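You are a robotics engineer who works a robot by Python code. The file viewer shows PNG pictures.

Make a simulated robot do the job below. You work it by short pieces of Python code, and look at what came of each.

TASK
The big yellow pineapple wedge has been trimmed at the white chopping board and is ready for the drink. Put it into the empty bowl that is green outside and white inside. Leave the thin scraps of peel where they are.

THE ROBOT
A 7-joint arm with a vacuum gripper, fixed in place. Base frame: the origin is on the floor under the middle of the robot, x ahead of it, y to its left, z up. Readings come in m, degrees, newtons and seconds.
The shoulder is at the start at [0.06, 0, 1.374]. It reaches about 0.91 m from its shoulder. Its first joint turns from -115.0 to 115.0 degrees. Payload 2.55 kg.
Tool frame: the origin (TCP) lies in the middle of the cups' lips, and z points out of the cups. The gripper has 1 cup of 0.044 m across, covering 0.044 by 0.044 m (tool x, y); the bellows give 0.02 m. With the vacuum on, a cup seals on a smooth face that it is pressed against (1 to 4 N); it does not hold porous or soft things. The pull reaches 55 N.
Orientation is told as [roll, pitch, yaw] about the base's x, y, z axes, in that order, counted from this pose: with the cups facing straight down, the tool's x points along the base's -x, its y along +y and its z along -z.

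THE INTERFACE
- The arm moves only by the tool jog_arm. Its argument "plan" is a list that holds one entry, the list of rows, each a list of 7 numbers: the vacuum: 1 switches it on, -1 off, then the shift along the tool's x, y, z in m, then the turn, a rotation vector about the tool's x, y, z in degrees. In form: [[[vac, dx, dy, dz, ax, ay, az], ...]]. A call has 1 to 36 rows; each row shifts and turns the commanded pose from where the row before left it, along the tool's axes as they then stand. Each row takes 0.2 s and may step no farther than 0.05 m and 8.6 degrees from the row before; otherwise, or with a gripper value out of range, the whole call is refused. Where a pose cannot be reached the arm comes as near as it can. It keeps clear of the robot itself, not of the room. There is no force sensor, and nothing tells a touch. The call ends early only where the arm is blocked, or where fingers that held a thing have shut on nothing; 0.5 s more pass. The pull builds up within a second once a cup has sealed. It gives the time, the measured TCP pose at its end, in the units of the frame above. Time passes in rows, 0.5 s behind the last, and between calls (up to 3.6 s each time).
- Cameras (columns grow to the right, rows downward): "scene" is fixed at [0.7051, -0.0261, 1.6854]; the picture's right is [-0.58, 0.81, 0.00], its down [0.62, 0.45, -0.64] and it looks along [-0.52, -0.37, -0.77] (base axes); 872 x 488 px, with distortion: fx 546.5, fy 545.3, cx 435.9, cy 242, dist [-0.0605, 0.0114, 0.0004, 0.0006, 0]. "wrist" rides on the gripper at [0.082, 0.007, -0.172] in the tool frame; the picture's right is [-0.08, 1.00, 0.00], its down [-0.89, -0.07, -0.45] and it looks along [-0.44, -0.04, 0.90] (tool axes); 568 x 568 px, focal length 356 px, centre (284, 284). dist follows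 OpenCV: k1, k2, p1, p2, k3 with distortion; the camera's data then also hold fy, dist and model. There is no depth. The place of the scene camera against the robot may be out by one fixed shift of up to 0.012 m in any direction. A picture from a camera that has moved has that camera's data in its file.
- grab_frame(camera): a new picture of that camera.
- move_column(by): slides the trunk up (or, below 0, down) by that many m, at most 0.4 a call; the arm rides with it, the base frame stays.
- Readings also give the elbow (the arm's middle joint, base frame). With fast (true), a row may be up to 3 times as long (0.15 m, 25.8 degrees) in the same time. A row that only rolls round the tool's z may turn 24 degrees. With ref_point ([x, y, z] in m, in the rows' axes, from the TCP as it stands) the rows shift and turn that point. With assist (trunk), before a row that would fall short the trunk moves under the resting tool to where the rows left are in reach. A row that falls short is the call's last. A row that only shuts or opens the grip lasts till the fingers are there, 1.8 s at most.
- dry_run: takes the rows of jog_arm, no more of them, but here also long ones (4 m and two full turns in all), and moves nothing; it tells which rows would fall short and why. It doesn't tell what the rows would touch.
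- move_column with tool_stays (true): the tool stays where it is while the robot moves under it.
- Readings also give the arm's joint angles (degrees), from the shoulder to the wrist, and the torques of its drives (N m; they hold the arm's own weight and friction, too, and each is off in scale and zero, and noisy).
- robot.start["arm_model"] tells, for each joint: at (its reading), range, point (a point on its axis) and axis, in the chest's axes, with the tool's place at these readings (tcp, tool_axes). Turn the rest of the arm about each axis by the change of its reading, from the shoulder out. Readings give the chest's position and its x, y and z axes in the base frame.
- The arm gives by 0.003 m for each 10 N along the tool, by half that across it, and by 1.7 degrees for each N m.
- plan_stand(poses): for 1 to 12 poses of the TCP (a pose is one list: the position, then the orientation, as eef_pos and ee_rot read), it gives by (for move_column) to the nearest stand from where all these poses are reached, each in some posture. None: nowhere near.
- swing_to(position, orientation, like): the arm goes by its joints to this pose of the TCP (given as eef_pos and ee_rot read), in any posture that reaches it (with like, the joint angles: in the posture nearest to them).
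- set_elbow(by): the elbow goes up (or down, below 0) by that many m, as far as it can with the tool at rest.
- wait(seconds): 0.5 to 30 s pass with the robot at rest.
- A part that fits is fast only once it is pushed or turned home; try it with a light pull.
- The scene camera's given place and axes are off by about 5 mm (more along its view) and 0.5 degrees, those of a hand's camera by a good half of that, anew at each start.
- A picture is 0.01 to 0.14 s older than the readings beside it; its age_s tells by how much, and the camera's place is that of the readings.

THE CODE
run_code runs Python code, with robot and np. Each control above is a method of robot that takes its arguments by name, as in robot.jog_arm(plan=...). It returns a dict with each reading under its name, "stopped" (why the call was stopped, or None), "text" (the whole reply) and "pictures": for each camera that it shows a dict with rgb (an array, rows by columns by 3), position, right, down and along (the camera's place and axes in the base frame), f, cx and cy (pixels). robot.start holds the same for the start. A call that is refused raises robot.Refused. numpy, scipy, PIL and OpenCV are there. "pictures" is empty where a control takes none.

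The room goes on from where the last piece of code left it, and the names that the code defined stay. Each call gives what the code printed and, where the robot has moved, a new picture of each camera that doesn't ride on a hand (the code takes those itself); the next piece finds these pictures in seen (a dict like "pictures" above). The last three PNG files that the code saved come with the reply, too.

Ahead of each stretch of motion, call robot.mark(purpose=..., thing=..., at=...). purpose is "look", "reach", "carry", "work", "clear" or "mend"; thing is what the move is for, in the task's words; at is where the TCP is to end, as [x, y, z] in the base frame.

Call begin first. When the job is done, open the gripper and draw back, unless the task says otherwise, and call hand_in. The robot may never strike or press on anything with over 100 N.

Request:
begin()

```text
The code runs in /workdir/runs/start0.
t: 0.0
eef_pos: [0.3961, -0.0652, 1.1689]
ee_rot: [0.0, 0.1, 0.1]
joint angles: [11.1, 13.4, 3.4, 124.5, 0.0, 38.7, -11.1]
joint torques: [-0.17, -9.47, -7.16, -4.17, 0.02, 0.01, 0.04]
elbow: [0.1729, -0.0225, 1.6639]
trunk travel left (down, up): [-0.926, 0.064]
chest position: [0.0004, 0.0012, 1.3733]
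chest axes: [[1.0, 0.0, -0.0005], [0.0, 1.0, -0.0008], [0.0005, 0.0008, 1.0]]
at 0 s; pictures: scene
```

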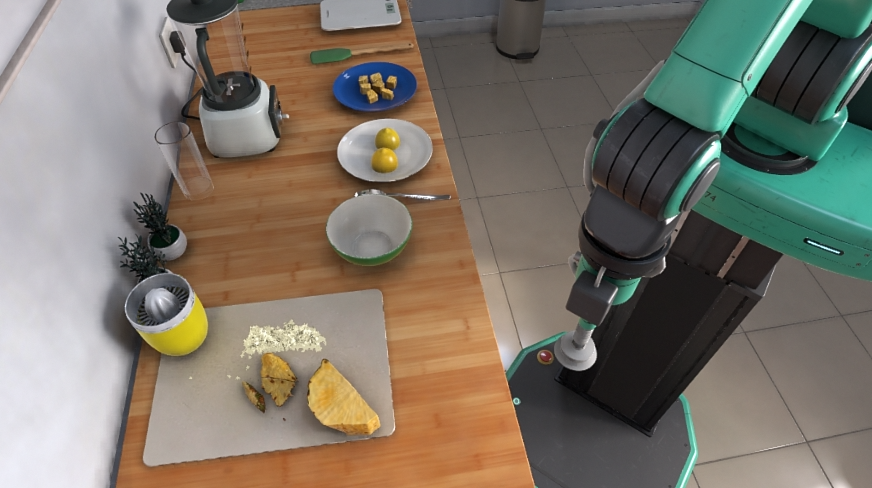

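```python
from PIL import Image
import cv2
s=robot.start
print({k:v for k,v in s.items() if k not in('pictures','text')})
sc=robot.grab_frame(camera='scene')['pictures']['scene']
wr=robot.grab_frame(camera='wrist')
w0=wr['pictures']['wrist']
for p in (sc,w0): print({k:v for k,v in p.items() if k!='rgb'})
Image.fromarray(sc['rgb']).resize((1744,976),Image.LANCZOS).save('sc.png')
Image.fromarray(sc['rgb'][320:470,220:420]).resize((1200,900),Image.LANCZOS).save('sc_c.png')
Image.fromarray(w0['rgb']).resize((1136,1136),Image.LANCZOS).save('w0.png')
```

```text
{'stopped': None, 't': 0.0, 'eef_pos': [0.3961, -0.0652, 1.1689], 'ee_rot': [0.0, 0.1, 0.1], 'joint angles': [11.1, 13.4, 3.4, 124.5, 0.0, 38.7, -11.1], 'joint torques': [-0.17, -9.47, -7.16, -4.17, 0.02, 0.01, 0.04], 'elbow': [0.1729, -0.0225, 1.6639], 'trunk travel left (down, up)': [-0.926, 0.064], 'chest position': [0.0004, 0.0012, 1.3733], 'chest axes': [[1.0, 0.0, -0.0005], [0.0, 1.0, -0.0008], [0.0005, 0.0008, 1.0]], 'arm_model': {'at': [11.06, 13.4, 3.36, 124.53, 0.0, 38.72, -11.06], 'range': [[-112.0, 112.0], [-18.0, 155.0], [-26.0, 95.0], [2.0, 147.0], [-164.0, 164.0], [-115.0, 55.0], [-172.0, 172.0]], 'point': [[0.0594, -0.0011, -0.0998], [0.0593, -0.0011, 0.0002], [0.095, -0.0082, 0.1529], [0.1729, -0.0236, 0.2928], [0.2624, -0.0411, 0.2362], [0.3945, -0.0667, 0.0684], [0.3945, -0.0667, -0.0016]], 'axis': [[0.0005, 0.0008, -1.0], [0.1919, 0.9814, 0.0009], [0.1919, 0.9814, 0.0009], [0.1919, 0.9814, 0.0009], [0.6142, -0.1194, -0.7801], [0.1919, 0.9814, 0.0009], [0.0004, 0.0008, -1.0]], 'slides': [False, False, False, False, False, False, False], 'tcp': [0.3946, -0.0665, -0.2046], 'tool_axes': [[-1.0, 0.0, -0.0004], [0.0, 1.0, 0.0008], [0.0004, 0.0008, -1.0]]}}
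{'position': array([ 0.7051, -0.0261,  1.6854]), 'right': array([-0.5839,  0.8118,  0.    ]), 'down': array([ 0.624 ,  0.4488, -0.6397]), 'along': array([-0.5193, -0.3735, -0.7686]), 'f': 546.5, 'cx': 435.9, 'cy': 242.0, 'fy': 545.3, 'dist': array([-0.0605,  0.0114,  0.0004,  0.0006,  0.    ]), 'model': 'radial', 'age_s': 0.116}
{'position': array([ 0.3136, -0.0594,  1.3396]), 'right': array([ 0.0779,  0.997 , -0.001 ]), 'down': array([ 0.8927, -0.0694,  0.4452]), 'along': array([ 0.4438, -0.0357, -0.8954]), 'f': 356.5, 'cx': 284.0, 'cy': 284.0, 'age_s': 0.017}
at 0 s; pictures: sc.png, sc_c.png, w0.png
```

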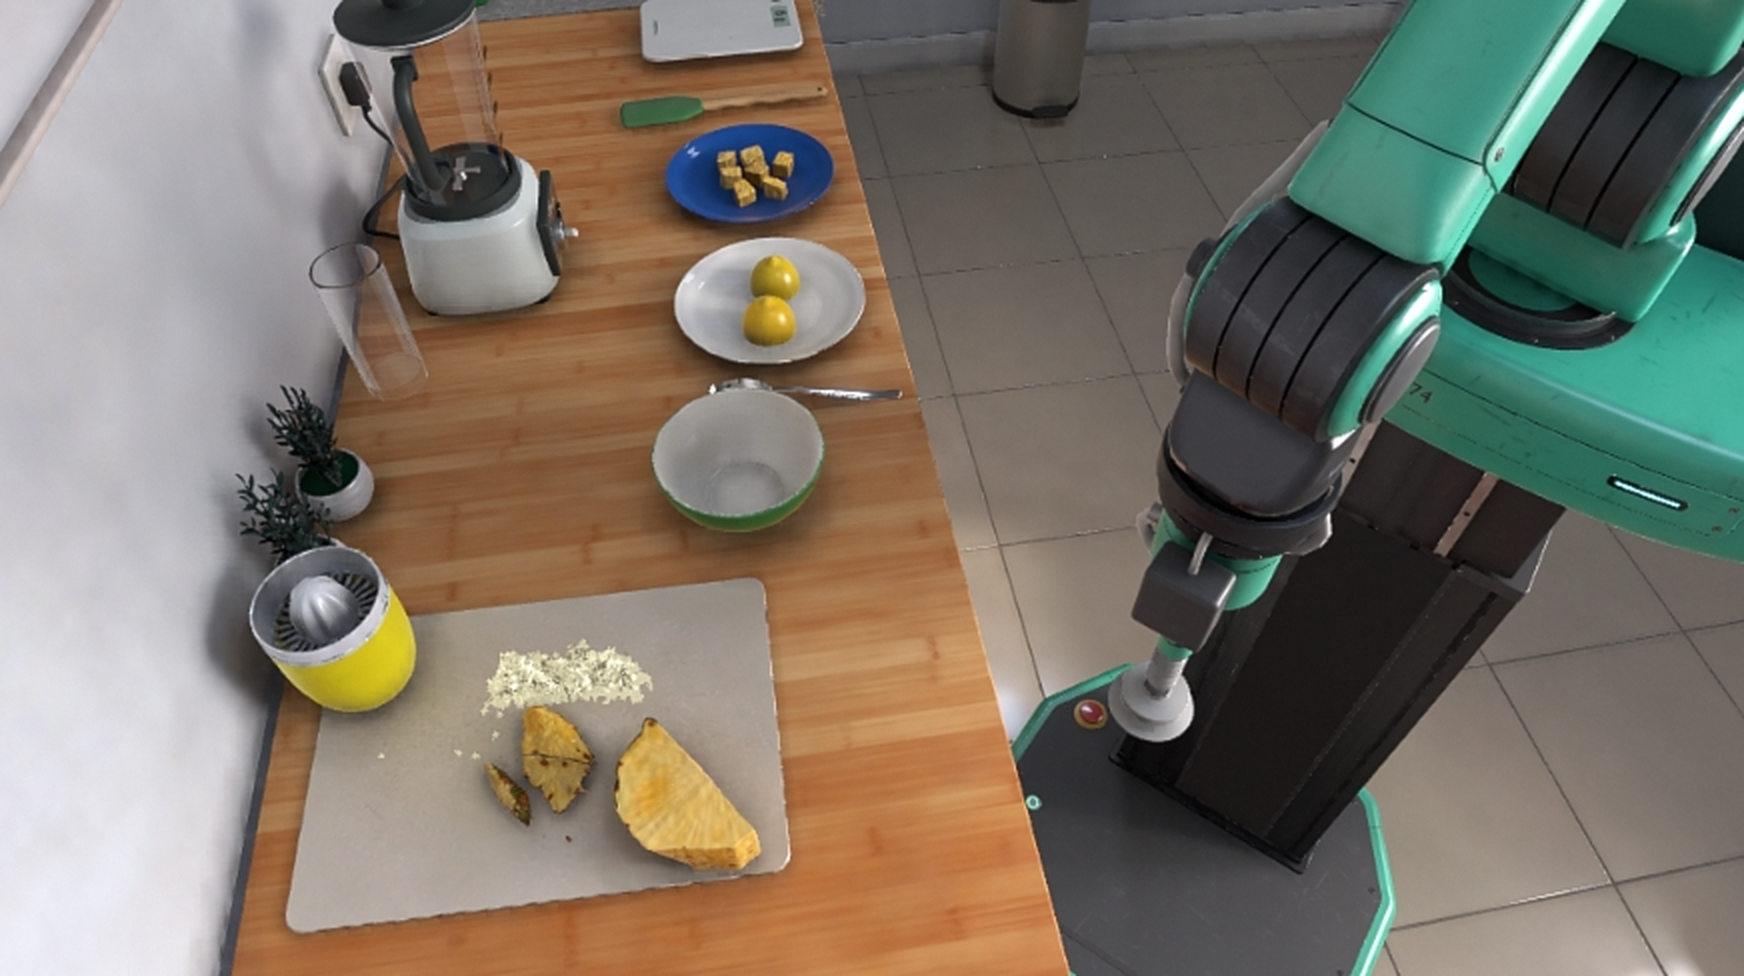

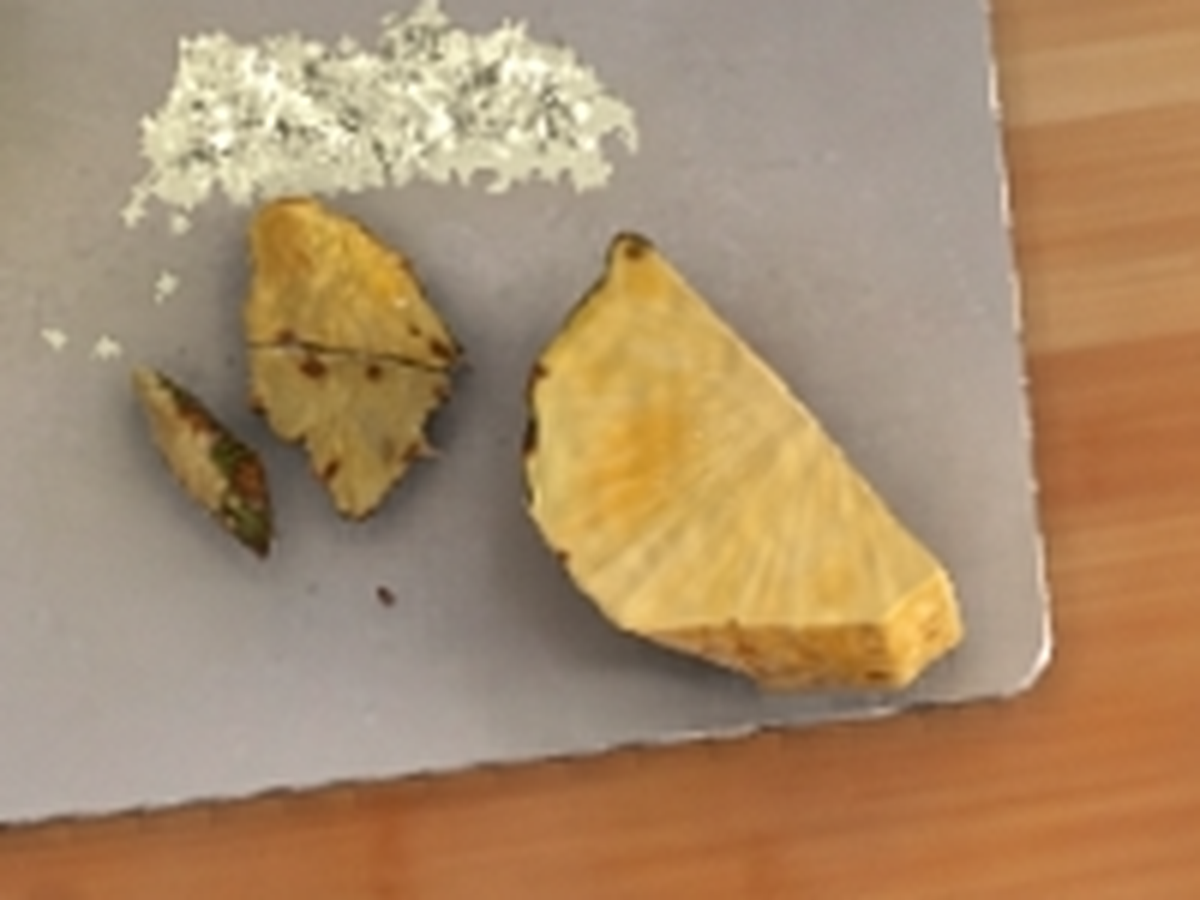

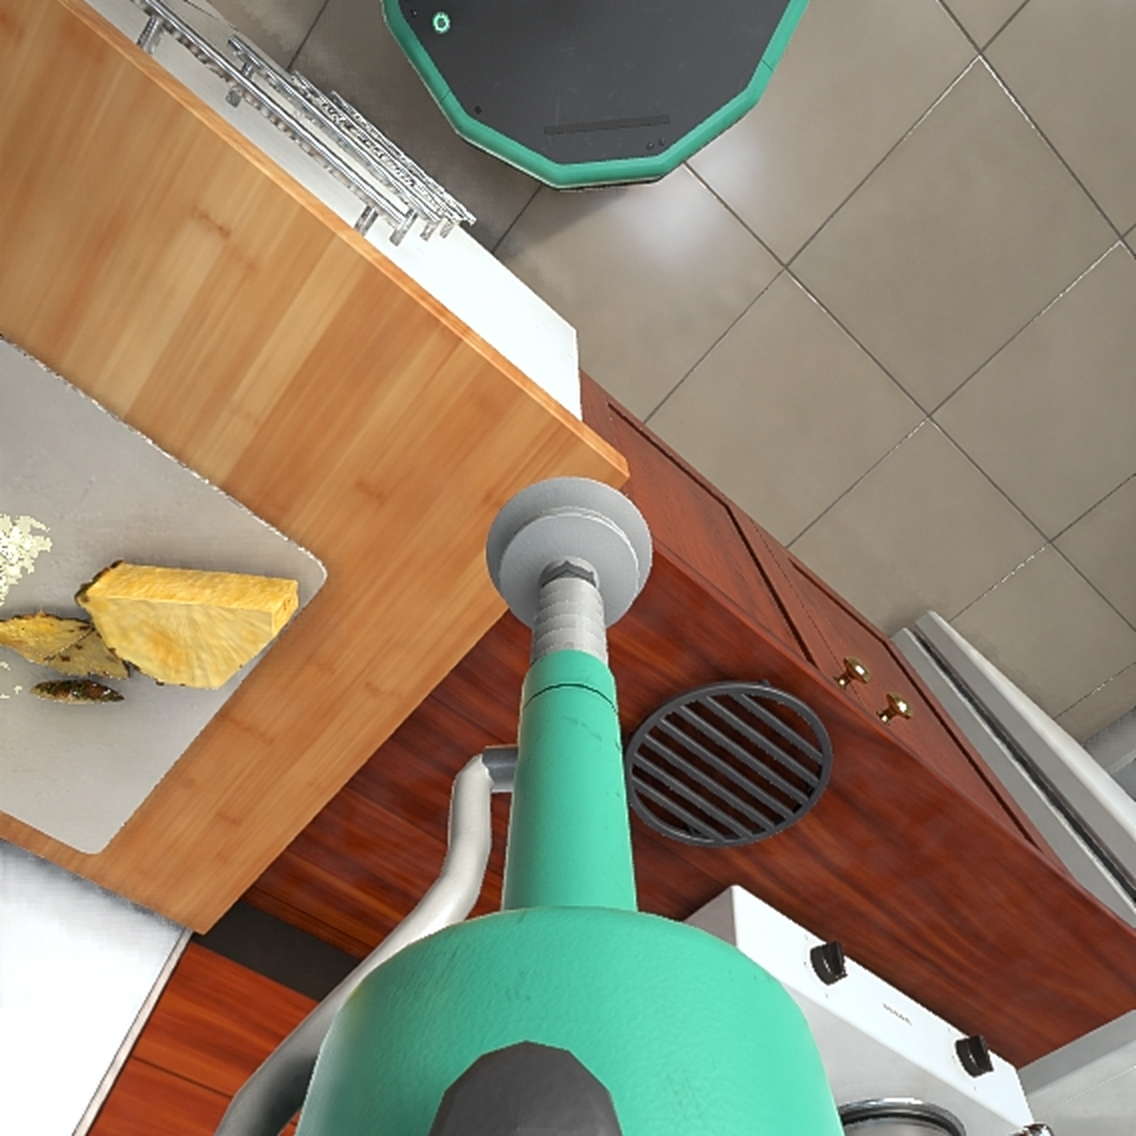

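```python
def crop(p,x0,y0,x1,y1,k,name,grid=10):
    im=Image.fromarray(p['rgb'][y0:y1,x0:x1]).resize(((x1-x0)*k,(y1-y0)*k),Image.BICUBIC)
    a=np.array(im)
    if grid:
        for x in range((x0//grid+1)*grid,x1,grid):
            X=int((x-x0+0.5)*k); cv2.line(a,(X,0),(X,8),(255,0,0),1); cv2.putText(a,str(x),(X-12,22),0,0.4,(255,0,0),1)
        for y in range((y0//grid+1)*grid,y1,grid):
            Y=int((y-y0+0.5)*k); cv2.line(a,(0,Y),(8,Y),(255,0,0),1); cv2.putText(a,str(y),(10,Y+4),0,0.4,(255,0,0),1)
        for x in range((x0//grid+1)*grid,x1,grid):
            for y in range((y0//grid+1)*grid,y1,grid):
                cv2.circle(a,(int((x-x0+0.5)*k),int((y-y0+0.5)*k)),1,(0,0,255),-1)
    Image.fromarray(a).save(name)
crop(sc,295,345,405,450,10,'a.png')
crop(w0,25,265,175,360,8,'b.png')
crop(sc,315,180,425,275,10,'c.png')
```

```text
at 0 s; pictures: a.png, b.png, c.png
```

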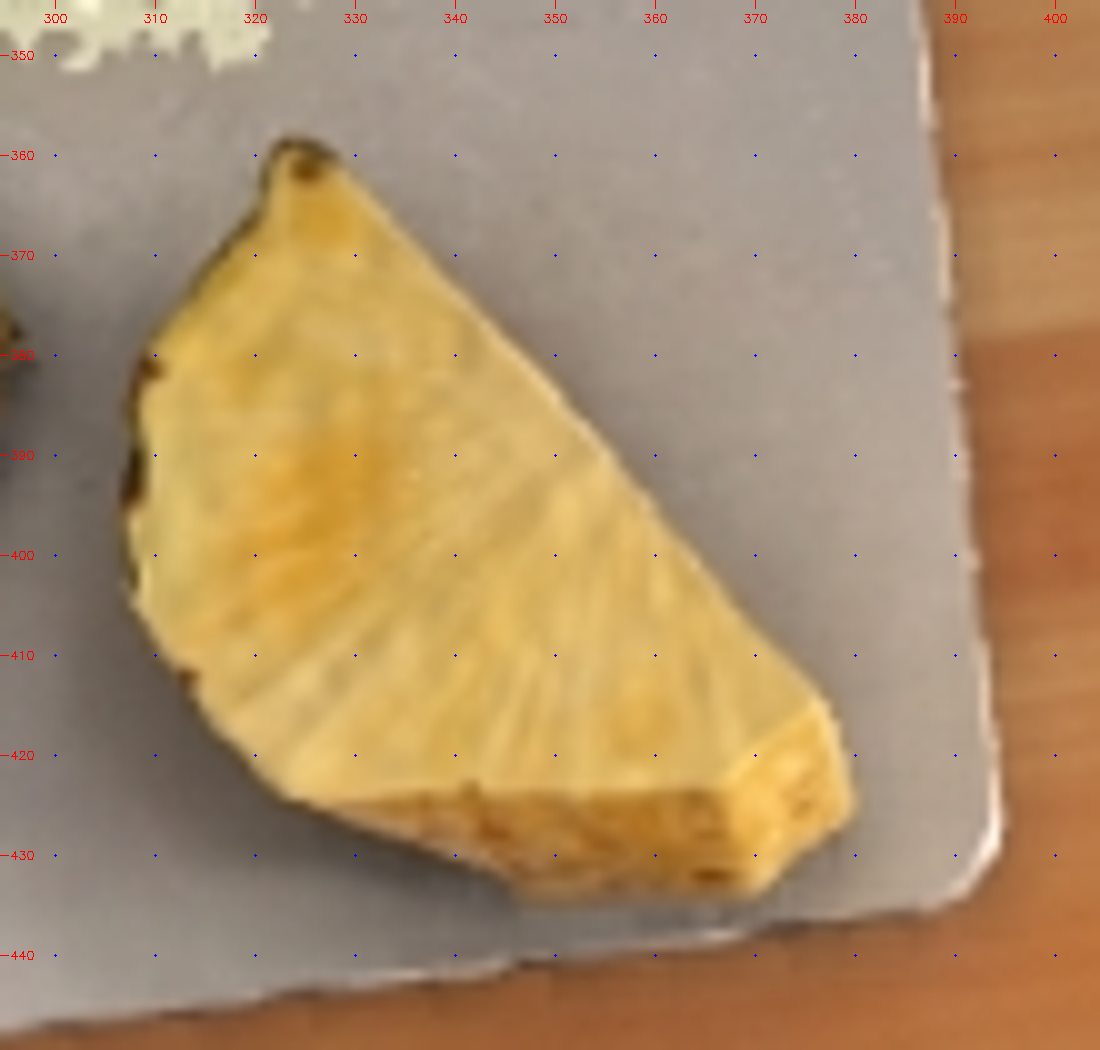

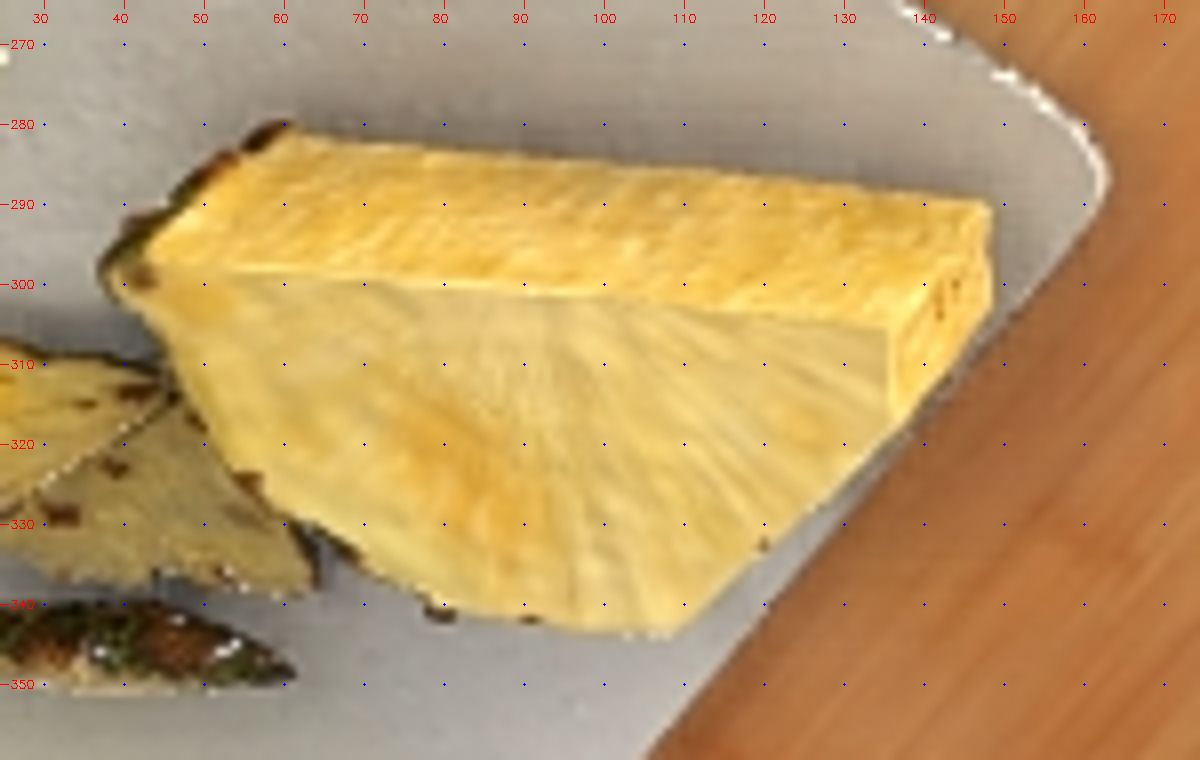

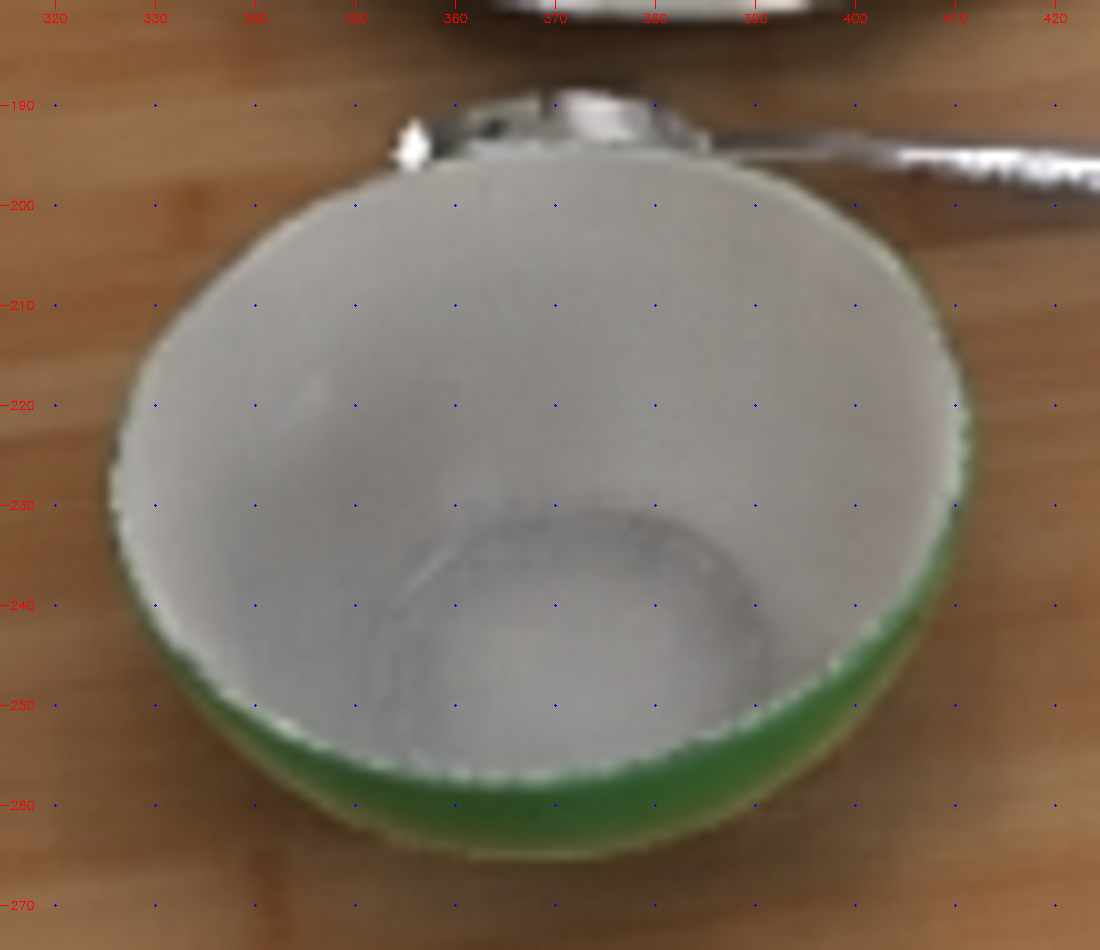

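```python
def ray(p,u,v):
    K=np.array([[p['f'],0,p['cx']],[0,p.get('fy',p['f']),p['cy']],[0,0,1.]])
    d=np.array(p.get('dist',np.zeros(5)),float)
    x,y=cv2.undistortPoints(np.array([[[u,v]]],float),K,d)[0,0]
    r=x*np.array(p['right'])+y*np.array(p['down'])+np.array(p['along'])
    return np.array(p['position']),r/np.linalg.norm(r)
def proj(p,X):
    X=np.atleast_2d(X)-p['position']
    c=np.stack([X@p['right'],X@p['down'],X@p['along']],1)
    K=np.array([[p['f'],0,p['cx']],[0,p.get('fy',p['f']),p['cy']],[0,0,1.]])
    d=np.array(p.get('dist',np.zeros(5)),float)
    return cv2.projectPoints(c,np.zeros(3),np.zeros(3),K,d)[0][:,0]
def tri(obs):
    A=np.zeros((3,3));b=np.zeros(3);R=[]
    for p,u,v in obs:
        o,r=ray(p,u,v);M=np.eye(3)-np.outer(r,r);A+=M;b+=M@o;R.append((o,M))
    X=np.linalg.solve(A,b)
    return X,[M@(X-o) for o,M in R]
def onz(p,u,v,z):
    o,r=ray(p,u,v);return o+r*(z-o[2])/r[2]
np.set_printoptions(precision=4,suppress=True)
M={'spot tip':((325,361.3),(42.3,299.2)),
'spot2':((309.3,381.3),(55.7,324.5)),
'spot3':((313,412.3),(90.7,342)),
'spot4':((341.7,423.3),(120,332.5)),
'cornerA':((376.5,415),(136,305.3)),
'cornerB':((366.5,423.5),(136.3,317.5)),
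'cornerC':((324,424.3),(109,343.7)),
'lowA':((380,425),(148.5,290.5)),
'lowB':((370,433.7),(148.5,302)),
'board corner':((393,431.5),(162.3,286.5)),
'peelspot1':((271.8,381),(32.3,328.8)),
'peelspot2':((281.8,381.7),(39,323)),
'board corner2':((145.5,463),(46,426.5)),
}
P={}
for k,(a,b) in M.items():
    X,e=tri([(sc,*a),(w0,*b)]);P[k]=X;print(k,X,e[0])
T=np.array([P[k] for k in list(M)[:7]])
c=T.mean(0);U,S,V=np.linalg.svd(T-c);n=V[2]*np.sign(V[2,2]);print(c,n,(T-c)@n,np.degrees(np.arccos(n[2])))
```

```text
spot tip [ 0.498  -0.3721  0.9623] [ 0.0014  0.0033 -0.002 ]
spot2 [ 0.5345 -0.3686  0.9627] [ 0.0013  0.0032 -0.0018]
spot3 [ 0.5646 -0.333   0.9621] [ 0.001   0.0029 -0.0014]
spot4 [ 0.5528 -0.2906  0.9626] [ 0.0008  0.0028 -0.0012]
cornerA [ 0.5156 -0.2602  0.962 ] [ 0.0007  0.0028 -0.0011]
cornerB [ 0.5328 -0.2639  0.962 ] [ 0.0006  0.0025 -0.001 ]
cornerC [ 0.5682 -0.309   0.9634] [ 0.0008  0.0026 -0.0012]
lowA [ 0.5146 -0.2579  0.9252] [ 0.0008  0.0036 -0.0013]
lowB [ 0.5323 -0.2622  0.924 ] [ 0.0007  0.0031 -0.0011]
board corner [ 0.5107 -0.2381  0.9243] [ 0.0006  0.003  -0.001 ]
peelspot1 [ 0.5593 -0.4314  0.9279] [ 0.0013  0.003  -0.0019]
peelspot2 [ 0.551  -0.4187  0.9275] [ 0.0013  0.0029 -0.0018]
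board corner2 [ 0.7496 -0.4873  0.9226] [ 0.001   0.0024 -0.0014]
[ 0.5381 -0.3139  0.9625] [-0.0109  0.0042  0.9999] [ 0.0001  0.0001 -0.0007  0.0001 -0.     -0.0001  0.0006] 0.6667378332530843
at 0 s; pictures: none, as the robot has not moved
```

```python
def circ(c,r,n=72):
    t=np.linspace(0,2*np.pi,n,endpoint=False);return np.array(c)+r*np.stack([np.cos(t),np.sin(t),0*t],1)
def over(p,box,k,name,curves):
    x0,y0,x1,y1=box
    a=np.array(Image.fromarray(p['rgb'][y0:y1,x0:x1]).resize(((x1-x0)*k,(y1-y0)*k),Image.BICUBIC))
    cols=[(255,0,0),(0,0,255),(0,255,255),(255,0,255),(0,255,0)]
    for i,C in enumerate(curves):
        for u,v in proj(p,C):
            cv2.circle(a,(int((u-x0+.5)*k),int((v-y0+.5)*k)),2,cols[i%5],-1)
    Image.fromarray(a).save(name)
tcp0=np.array(s['eef_pos'])
over(sc,(540,310,615,385),10,'a.png',[circ(tcp0,0.022)])
over(w0,(230,225,340,335),8,'b.png',[circ(tcp0,0.022)])
# outline of the top face from the wrist picture
ol=[(38,298),(44,297.5),(90,301),(136,305.3),(136.3,317.5),(120,333),(109,343.7),(91,342.5),(79,341.5),(69,335.5),(55,326),(48,314),(44,304)]
OL=np.array([onz(w0,u,v,0.9625) for u,v in ol]);print(OL)
pl=(OL[:,:2]*1000).astype(np.float32)
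m=cv2.moments(pl);print('centroid',m['m10']/m['m00'],m['m01']/m['m00'],m['m00'])
best=max((cv2.pointPolygonTest(pl,(float(x),float(y)),True),x,y) for x in range(500,570) for y in range(-370,-260));print(best)
print(cv2.minEnclosingCircle(pl))
rim=[(326,228),(327.3,220),(330.5,213.5),(338,205.5),(345,200.3),(355,196.5),(365,194.7),(375,194.3),(385,195.5),(395,199),(404,205.5),(409,214),(411,222),(410,230),(405.5,239),(398,246.5),(390,251.3),(380,255.3),(370,257.3),(360,257.3),(350,255.5),(343,252.3),(335,247.5),(329,240)]
from scipy.optimize import least_squares
for z in (0.96,0.98,1.0):
    Q=np.array([onz(sc,u,v,z) for u,v in rim])
    r=least_squares(lambda a:np.hypot(Q[:,0]-a[0],Q[:,1]-a[1])-a[2],[*Q[:,:2].mean(0),0.07]);print(z,r.x,np.abs(r.fun).max())
```

```text
[[ 0.4963 -0.3717  0.9625]
 [ 0.4962 -0.3642  0.9625]
 [ 0.5052 -0.3104  0.9625]
 [ 0.5154 -0.2564  0.9625]
 [ 0.5326 -0.2606  0.9625]
 [ 0.5536 -0.2873  0.9625]
 [ 0.5687 -0.3061  0.9625]
 [ 0.5651 -0.3287  0.9625]
 [ 0.5624 -0.3436  0.9625]
 [ 0.5523 -0.3532  0.9625]
 [ 0.537  -0.3658  0.9625]
 [ 0.5192 -0.368   0.9625]
 [ 0.505  -0.3676  0.9625]]
centroid 530.887788416071 -318.7305038624735 5463.729249150027
(30.951268448115353, 535, -321)
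((511.2154541015625, -314.9345397949219), 58.644866943359375)
0.96 [ 0.2512 -0.5001  0.0755] 0.000973346342700257
0.98 [ 0.2637 -0.487   0.0734] 0.0009465102150043037
1.0 [ 0.2762 -0.474   0.0713] 0.0009196740872287196
at 0 s; pictures: a.png, b.png
```

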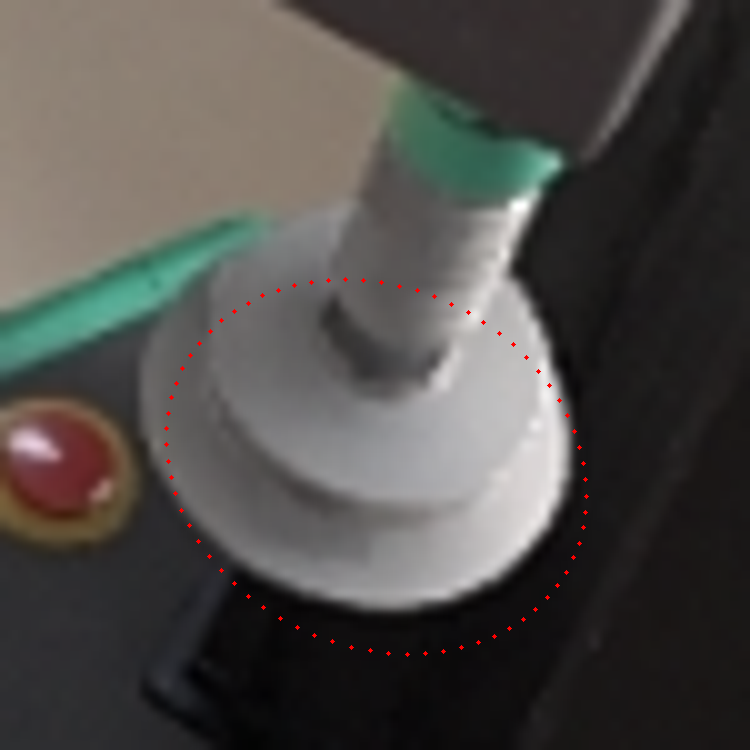

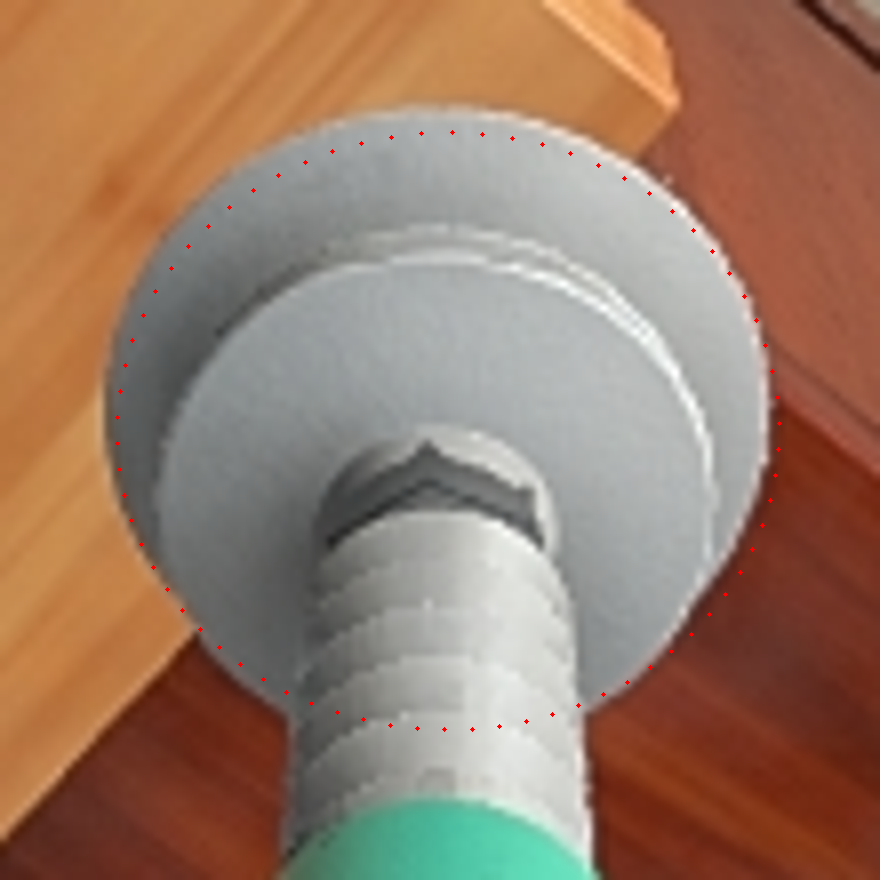

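```python
from scipy.spatial.transform import Rotation as Ro
R0=np.diag([-1.,1,-1])
def Rt(rot): return Ro.from_euler('xyz',rot,degrees=True).as_matrix()@R0
cur=dict(p=np.array(s['eef_pos']),r=np.array(s['ee_rot']))
def rows_for(pts,vac,rots=None):
    p=cur['p'].copy();R=Rt(cur['r']);rows=[]
    for i,q in enumerate(pts):
        d=R.T@(np.array(q)-p);p=np.array(q)
        if rots is None: a=np.zeros(3)
        else:
            Rn=Rt(rots[i]);a=Ro.from_matrix(R.T@Rn).as_rotvec(degrees=True);R=Rn
        v=vac[i] if hasattr(vac,'__len__') else vac
        rows.append([v,*map(float,d),*map(float,a)])
    return rows
def bez(ctrl,n):
    out=[]
    for t in np.linspace(0,1,n+1)[1:]:
        u=t*t*(3-2*t);C=np.array(ctrl,float)
        while len(C)>1:C=C[:-1]*(1-u)+C[1:]*u
        out.append(C[0])
    return out
def go(rows):
    r=robot.jog_arm(plan=[rows]);cur['p']=np.array(r['eef_pos']);cur['r']=np.array(r['ee_rot']);print(r['text']);return r
hov=np.array([0.533,-0.320,1.005])
pts=bez([cur['p'],[0.525,-0.305,1.12],hov],14)
rows=rows_for(pts,-1)
print(max(np.linalg.norm(r[1:4]) for r in rows))
d=robot.dry_run(plan=[rows]);print(d['text'])
print(robot.plan_stand(poses=[[0.533,-0.32,0.955,0,0,0],[0.28,-0.49,1.08,0,0,0],[0.28,-0.49,0.97,0,0,0]])['text'])
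```

```text
0.040976013025293474
every row is in reach
by: 0.0
at 0 s; pictures: scene
```

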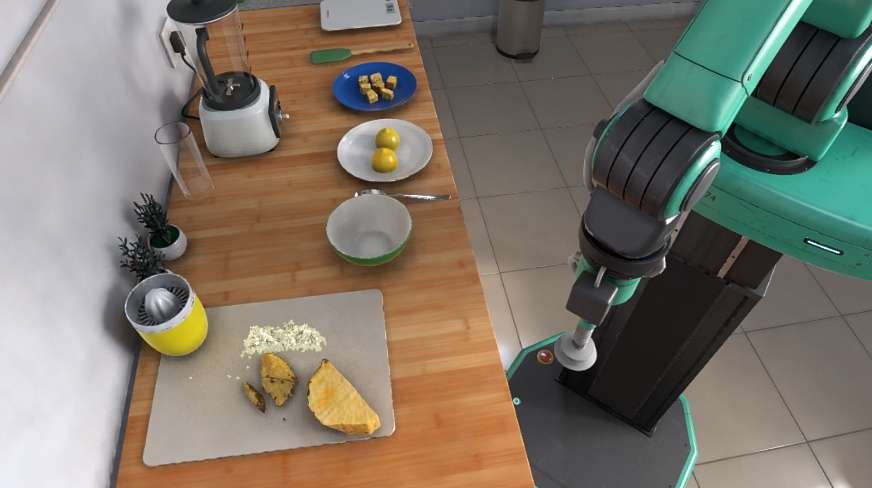

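```python
robot.mark(purpose='reach',thing='big yellow pineapple wedge',at=[0.533,-0.320,0.957])
r1=go(rows)
w1=robot.grab_frame(camera='wrist')['pictures']['wrist']
sc1=robot.grab_frame(camera='scene')['pictures']['scene']
over(w1,(0,0,568,568),2,'a.png',[OL,circ([0.533,-0.32,0.9625],0.022)])
crop(w1,180,170,410,330,5,'b.png')
```

```text
t: 3.9
eef_pos: [0.5307, -0.3211, 1.0058]
ee_rot: [0.0, 0.2, 0.1]
joint angles: [34.2, 68.7, -1.2, 62.9, -0.1, 49.6, -34.2]
joint torques: [0.07, -19.67, -10.59, -4.38, 0.0, -0.04, -0.02]
elbow: [0.3139, -0.1704, 1.4591]
joints allow a turn about the tool's z of: [200.0, -130.0]
trunk travel left (down, up): [-0.926, 0.064]
chest position: [0.0026, -0.001, 1.3727]
chest axes: [[1.0, 0.0, -0.0013], [0.0, 1.0, 0.0003], [0.0013, -0.0003, 1.0]]
at 4 s; pictures: scene, a.png, b.png
```

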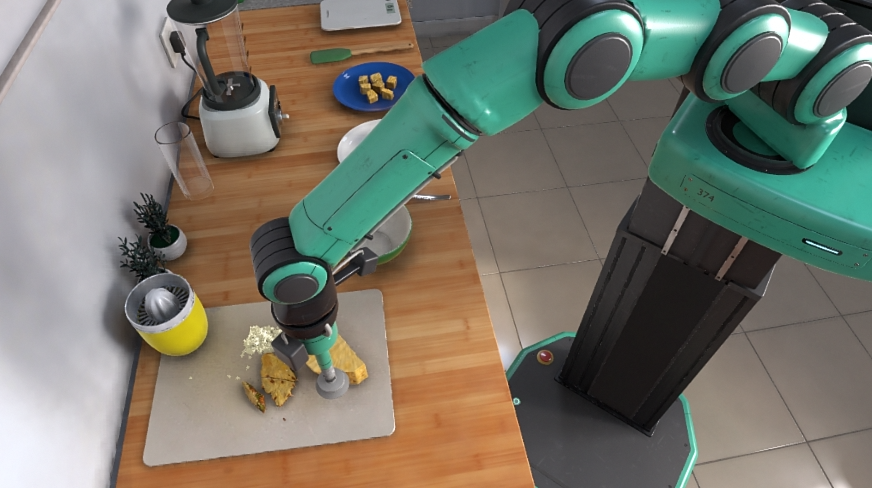

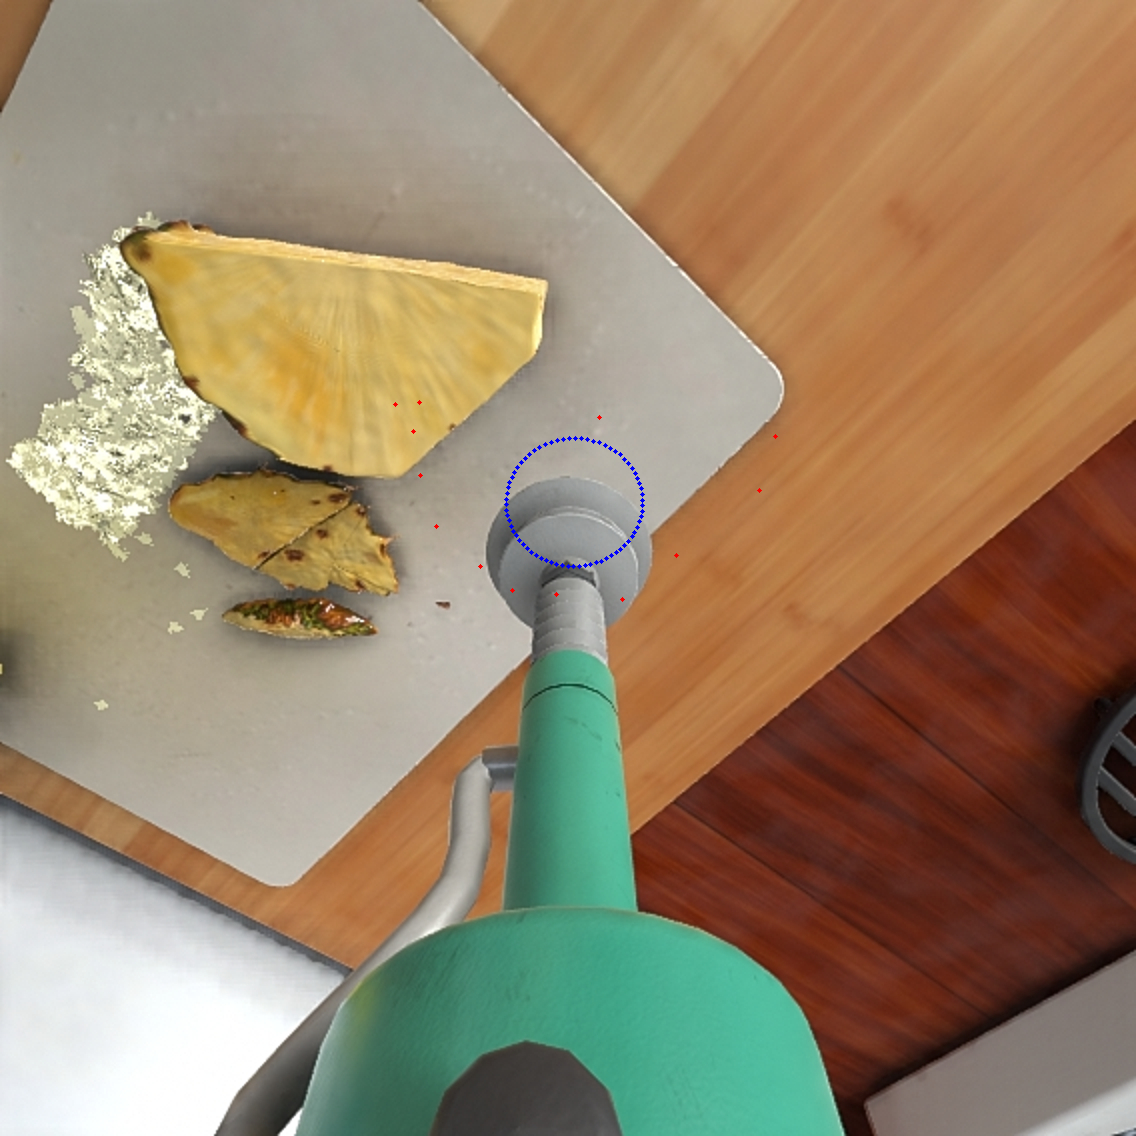

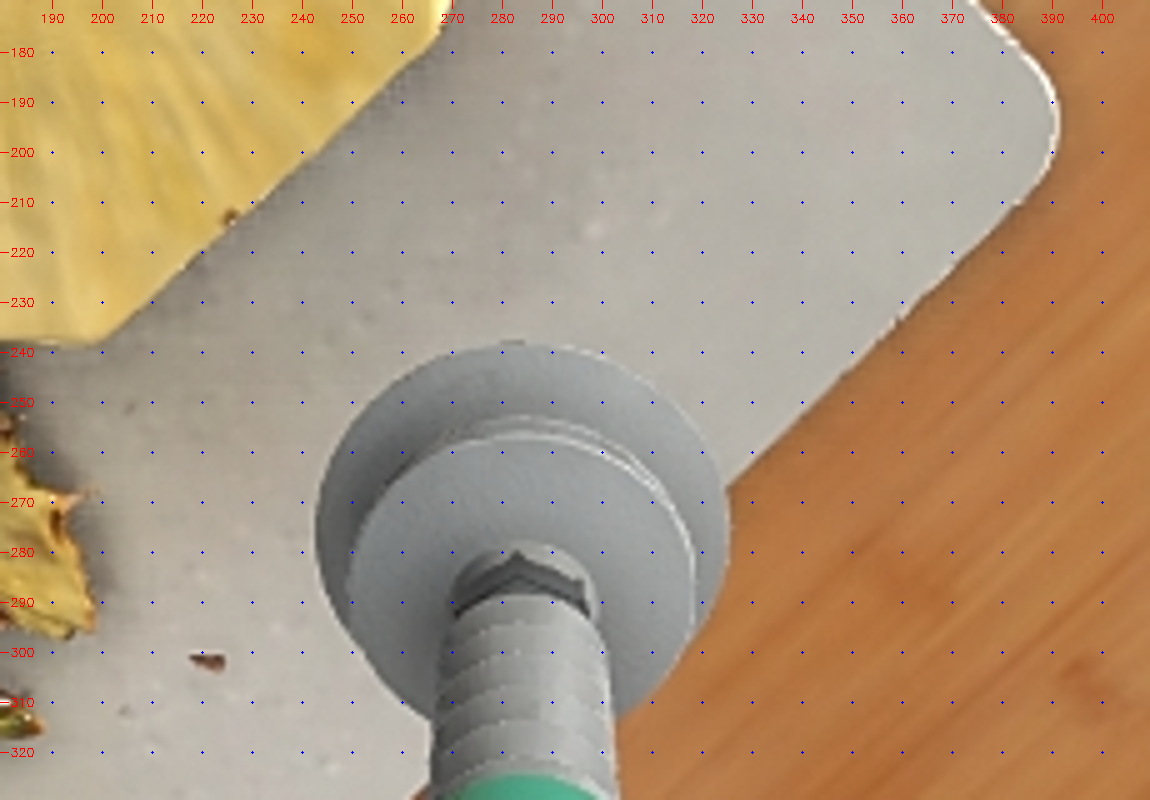

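```python
w1b=robot.grab_frame(camera='wrist')['pictures']['wrist']
sc1b=robot.grab_frame(camera='scene')['pictures']['scene']
print(np.abs(cv2.GaussianBlur(w1b['rgb'].astype(float)-w1['rgb'],(5,5),0)).max())
crop(w1b,45,95,290,255,5,'a.png')
crop(sc1b,225,300,405,440,6,'b.png')
crop(sc,225,300,405,440,6,'c.png')
```

```text
4.6640625
at 4 s; pictures: a.png, b.png, c.png
```

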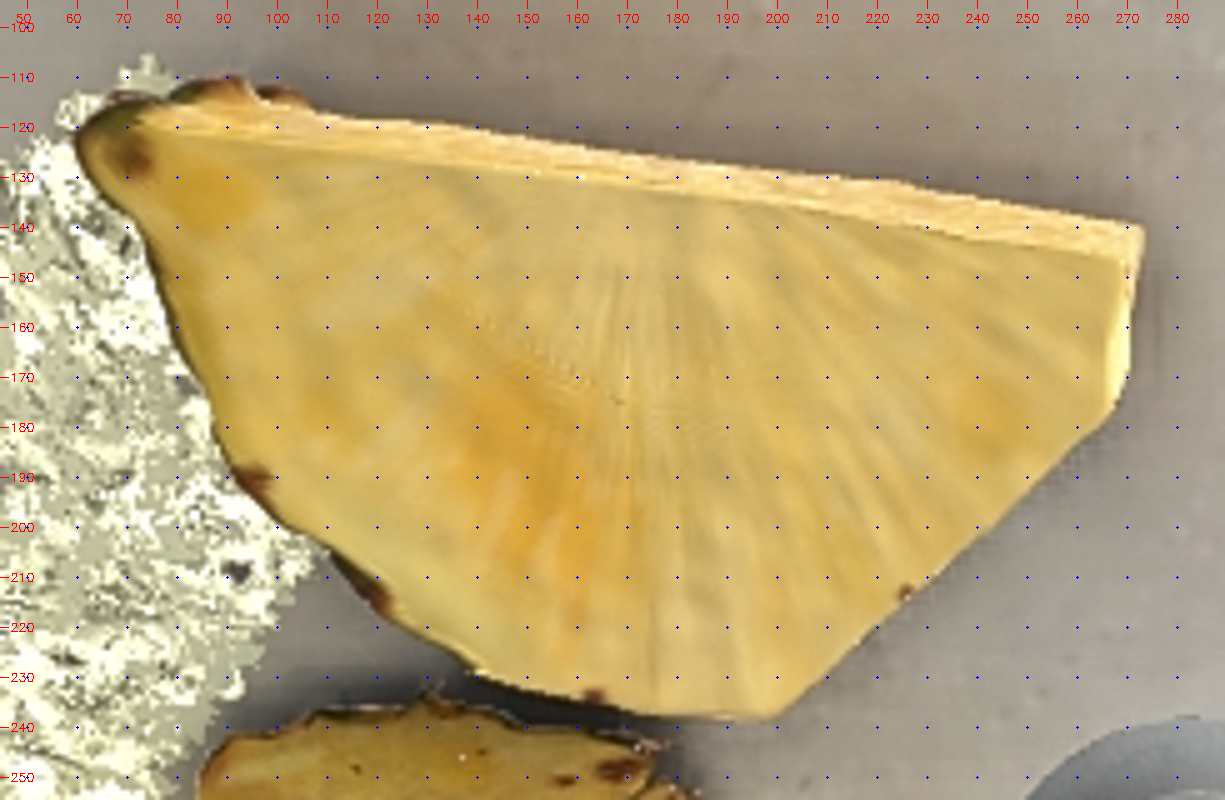

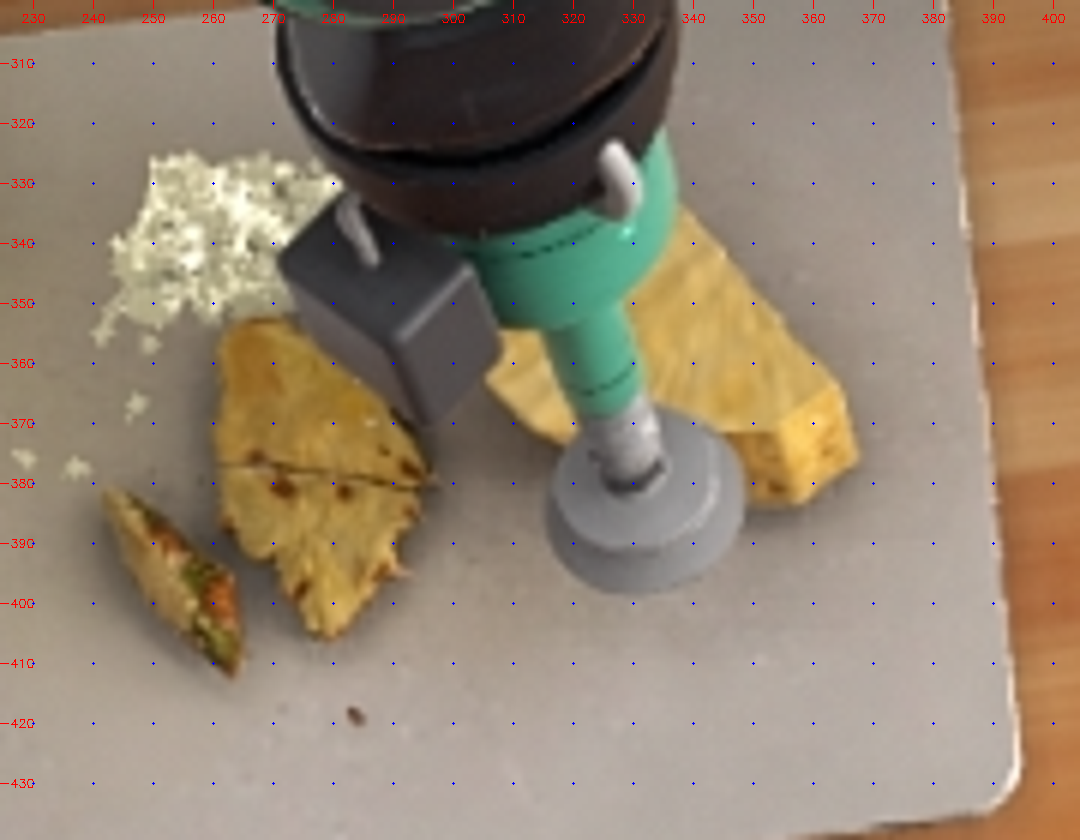

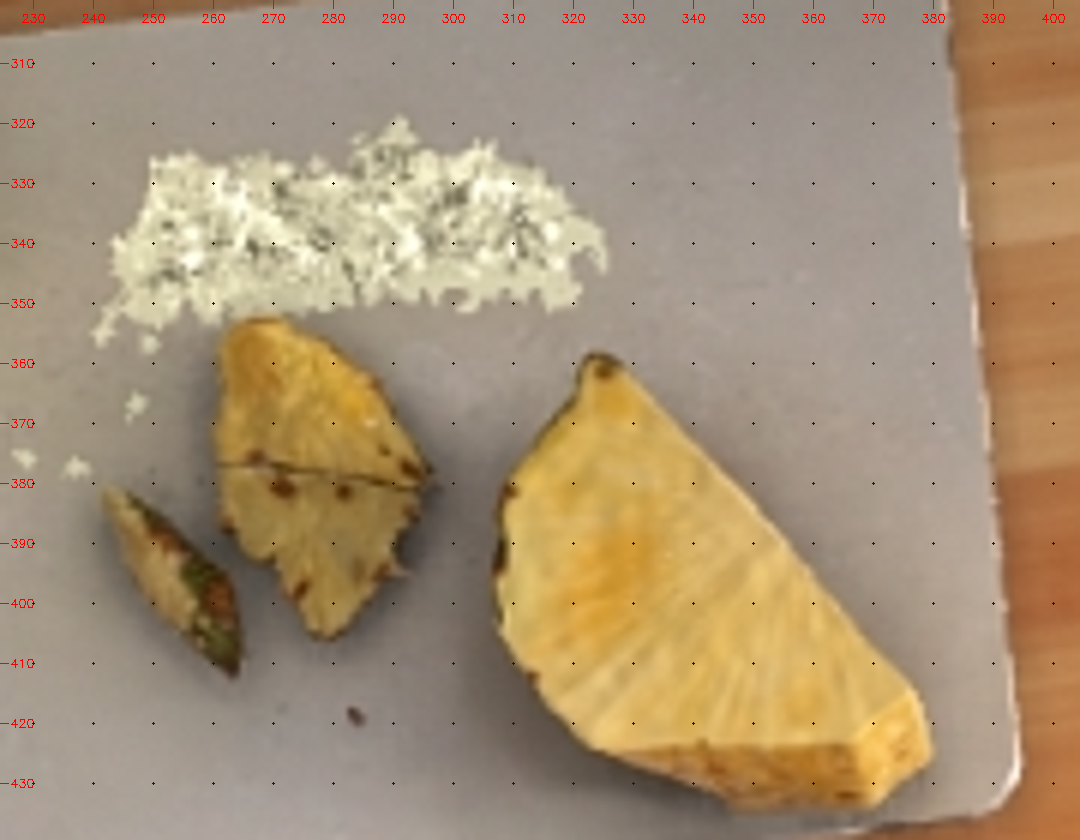

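```python
# static points in three views
S3={'peelspot1':((271.8,381),(32.3,328.8),(147,277.3)),
'peelspot2':((281.8,381.7),(39,323),(162.5,267.3)),
'board corner':((393,431.5),(162.3,286.5),(391,194)),
'board corner2':((145.5,463),(46,426.5),(141,442.5))}
for k,(a,b,c_) in S3.items():
    print(k,'ww',*[tri([(w0,*b),(w1b,*c_)])[0],tri([(w0,*b),(w1b,*c_)])[1][0]],'sw',tri([(sc,*a),(w1b,*c_)])[0],tri([(sc,*a),(w1b,*c_)])[1][0])
print('crumb',tri([(sc,283.7,418.8),(w1b,221.3,301.7)]))
print('A',tri([(sc1b,363.5,363.5),(w1b,268.5,146.5)]))
print('B',tri([(sc1b,354,371),(w1b,265.7,177.5)]))
print('lowA',tri([(sc1b,367.3,375.8),(w1b,273.3,140.5)]))
N={'spot tip':(71.3,126.5),'spot2':(95,190.7),'spot3':(163.5,233.7),'spot4':(225.7,213),'cornerA':(268.5,146.5),'cornerB':(265.7,177.5),'cornerC':(199.5,238)}
for k in N: print(k,onz(w1b,*N[k],0.9625),onz(w1b,*N[k],0.9625)-P[k])
ol1=[(60,122),(66,116),(74,120),(170,131),(268.5,146.5),(265.7,177.5),(228,214),(199.5,238),(175,237.5),(160,234.5),(141,229.5),(121,217),(110,205),(99,198),(90,187),(80,164),(73,140),(63,131)]
OL1=np.array([onz(w1b,u,v,0.9625) for u,v in ol1])
pl=(OL1[:,:2]*1000).astype(np.float32)
m=cv2.moments(pl);print('centroid',m['m10']/m['m00'],m['m01']/m['m00'],m['m00'])
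best=max((cv2.pointPolygonTest(pl,(float(x),float(y)),True),x,y) for x in range(440,540) for y in range(-440,-330));print(best)
print(cv2.minEnclosingCircle(pl))
over(sc1b,(295,350,370,410),10,'a.png',[circ(cur['p'],0.022)])
crop(w1b,70,225,240,330,6,'b.png')
```

```text
peelspot1 ww [ 0.5631 -0.4337  0.9202] [-0.0009 -0.0003 -0.0002] sw [ 0.5581 -0.4314  0.9307] [-0.0002  0.0019 -0.001 ]
peelspot2 ww [ 0.5538 -0.4186  0.9225] [-0.0003 -0.0001 -0.0001] sw [ 0.5502 -0.4172  0.9326] [-0.0004  0.0022 -0.0011]
board corner ww [ 0.5146 -0.2402  0.9121] [-0.0016 -0.0006 -0.0005] sw [ 0.5099 -0.2428  0.9214] [ 0.0008 -0.0007 -0.    ]
board corner2 ww [ 0.7594 -0.494   0.9112] [-0.0006  0.0002 -0.0009] sw [ 0.7489 -0.4899  0.9199] [ 0.0001  0.0017 -0.0011]
crumb (array([ 0.5877, -0.3789,  0.9236]), [array([-0.0004,  0.0013, -0.0006]), array([ 0.0004, -0.0013,  0.0006])])
A (array([ 0.4679, -0.3252,  0.9696]), [array([-0.0001,  0.0001, -0.    ]), array([ 0.0001, -0.0001,  0.    ])])
B (array([ 0.4845, -0.3287,  0.9687]), [array([-0.0002,  0.0003, -0.0001]), array([ 0.0002, -0.0003,  0.0001])])
lowA (array([ 0.4678, -0.3234,  0.9318]), [array([ 0.0001, -0.0001,  0.    ]), array([-0.0001,  0.0001, -0.    ])])
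spot tip [ 0.4496 -0.4332  0.9625] [-0.0484 -0.0611  0.0002]
spot2 [ 0.4849 -0.4311  0.9625] [-0.0496 -0.0626 -0.0002]
spot3 [ 0.5145 -0.3965  0.9625] [-0.0501 -0.0635  0.0004]
spot4 [ 0.5045 -0.3555  0.9625] [-0.0483 -0.0649 -0.0001]
cornerA [ 0.4685 -0.3255  0.9625] [-0.0471 -0.0654  0.0005]
cornerB [ 0.4853 -0.3288  0.9625] [-0.0475 -0.065   0.0005]
cornerC [ 0.5191 -0.3744  0.9625] [-0.0491 -0.0655 -0.0009]
centroid 481.5919923508032 -386.2326247473057 5337.107839692384
(30.935456424814937, 487, -384)
((465.813720703125, -383.6311950683594), 58.169822692871094)
at 4 s; pictures: a.png, b.png
```

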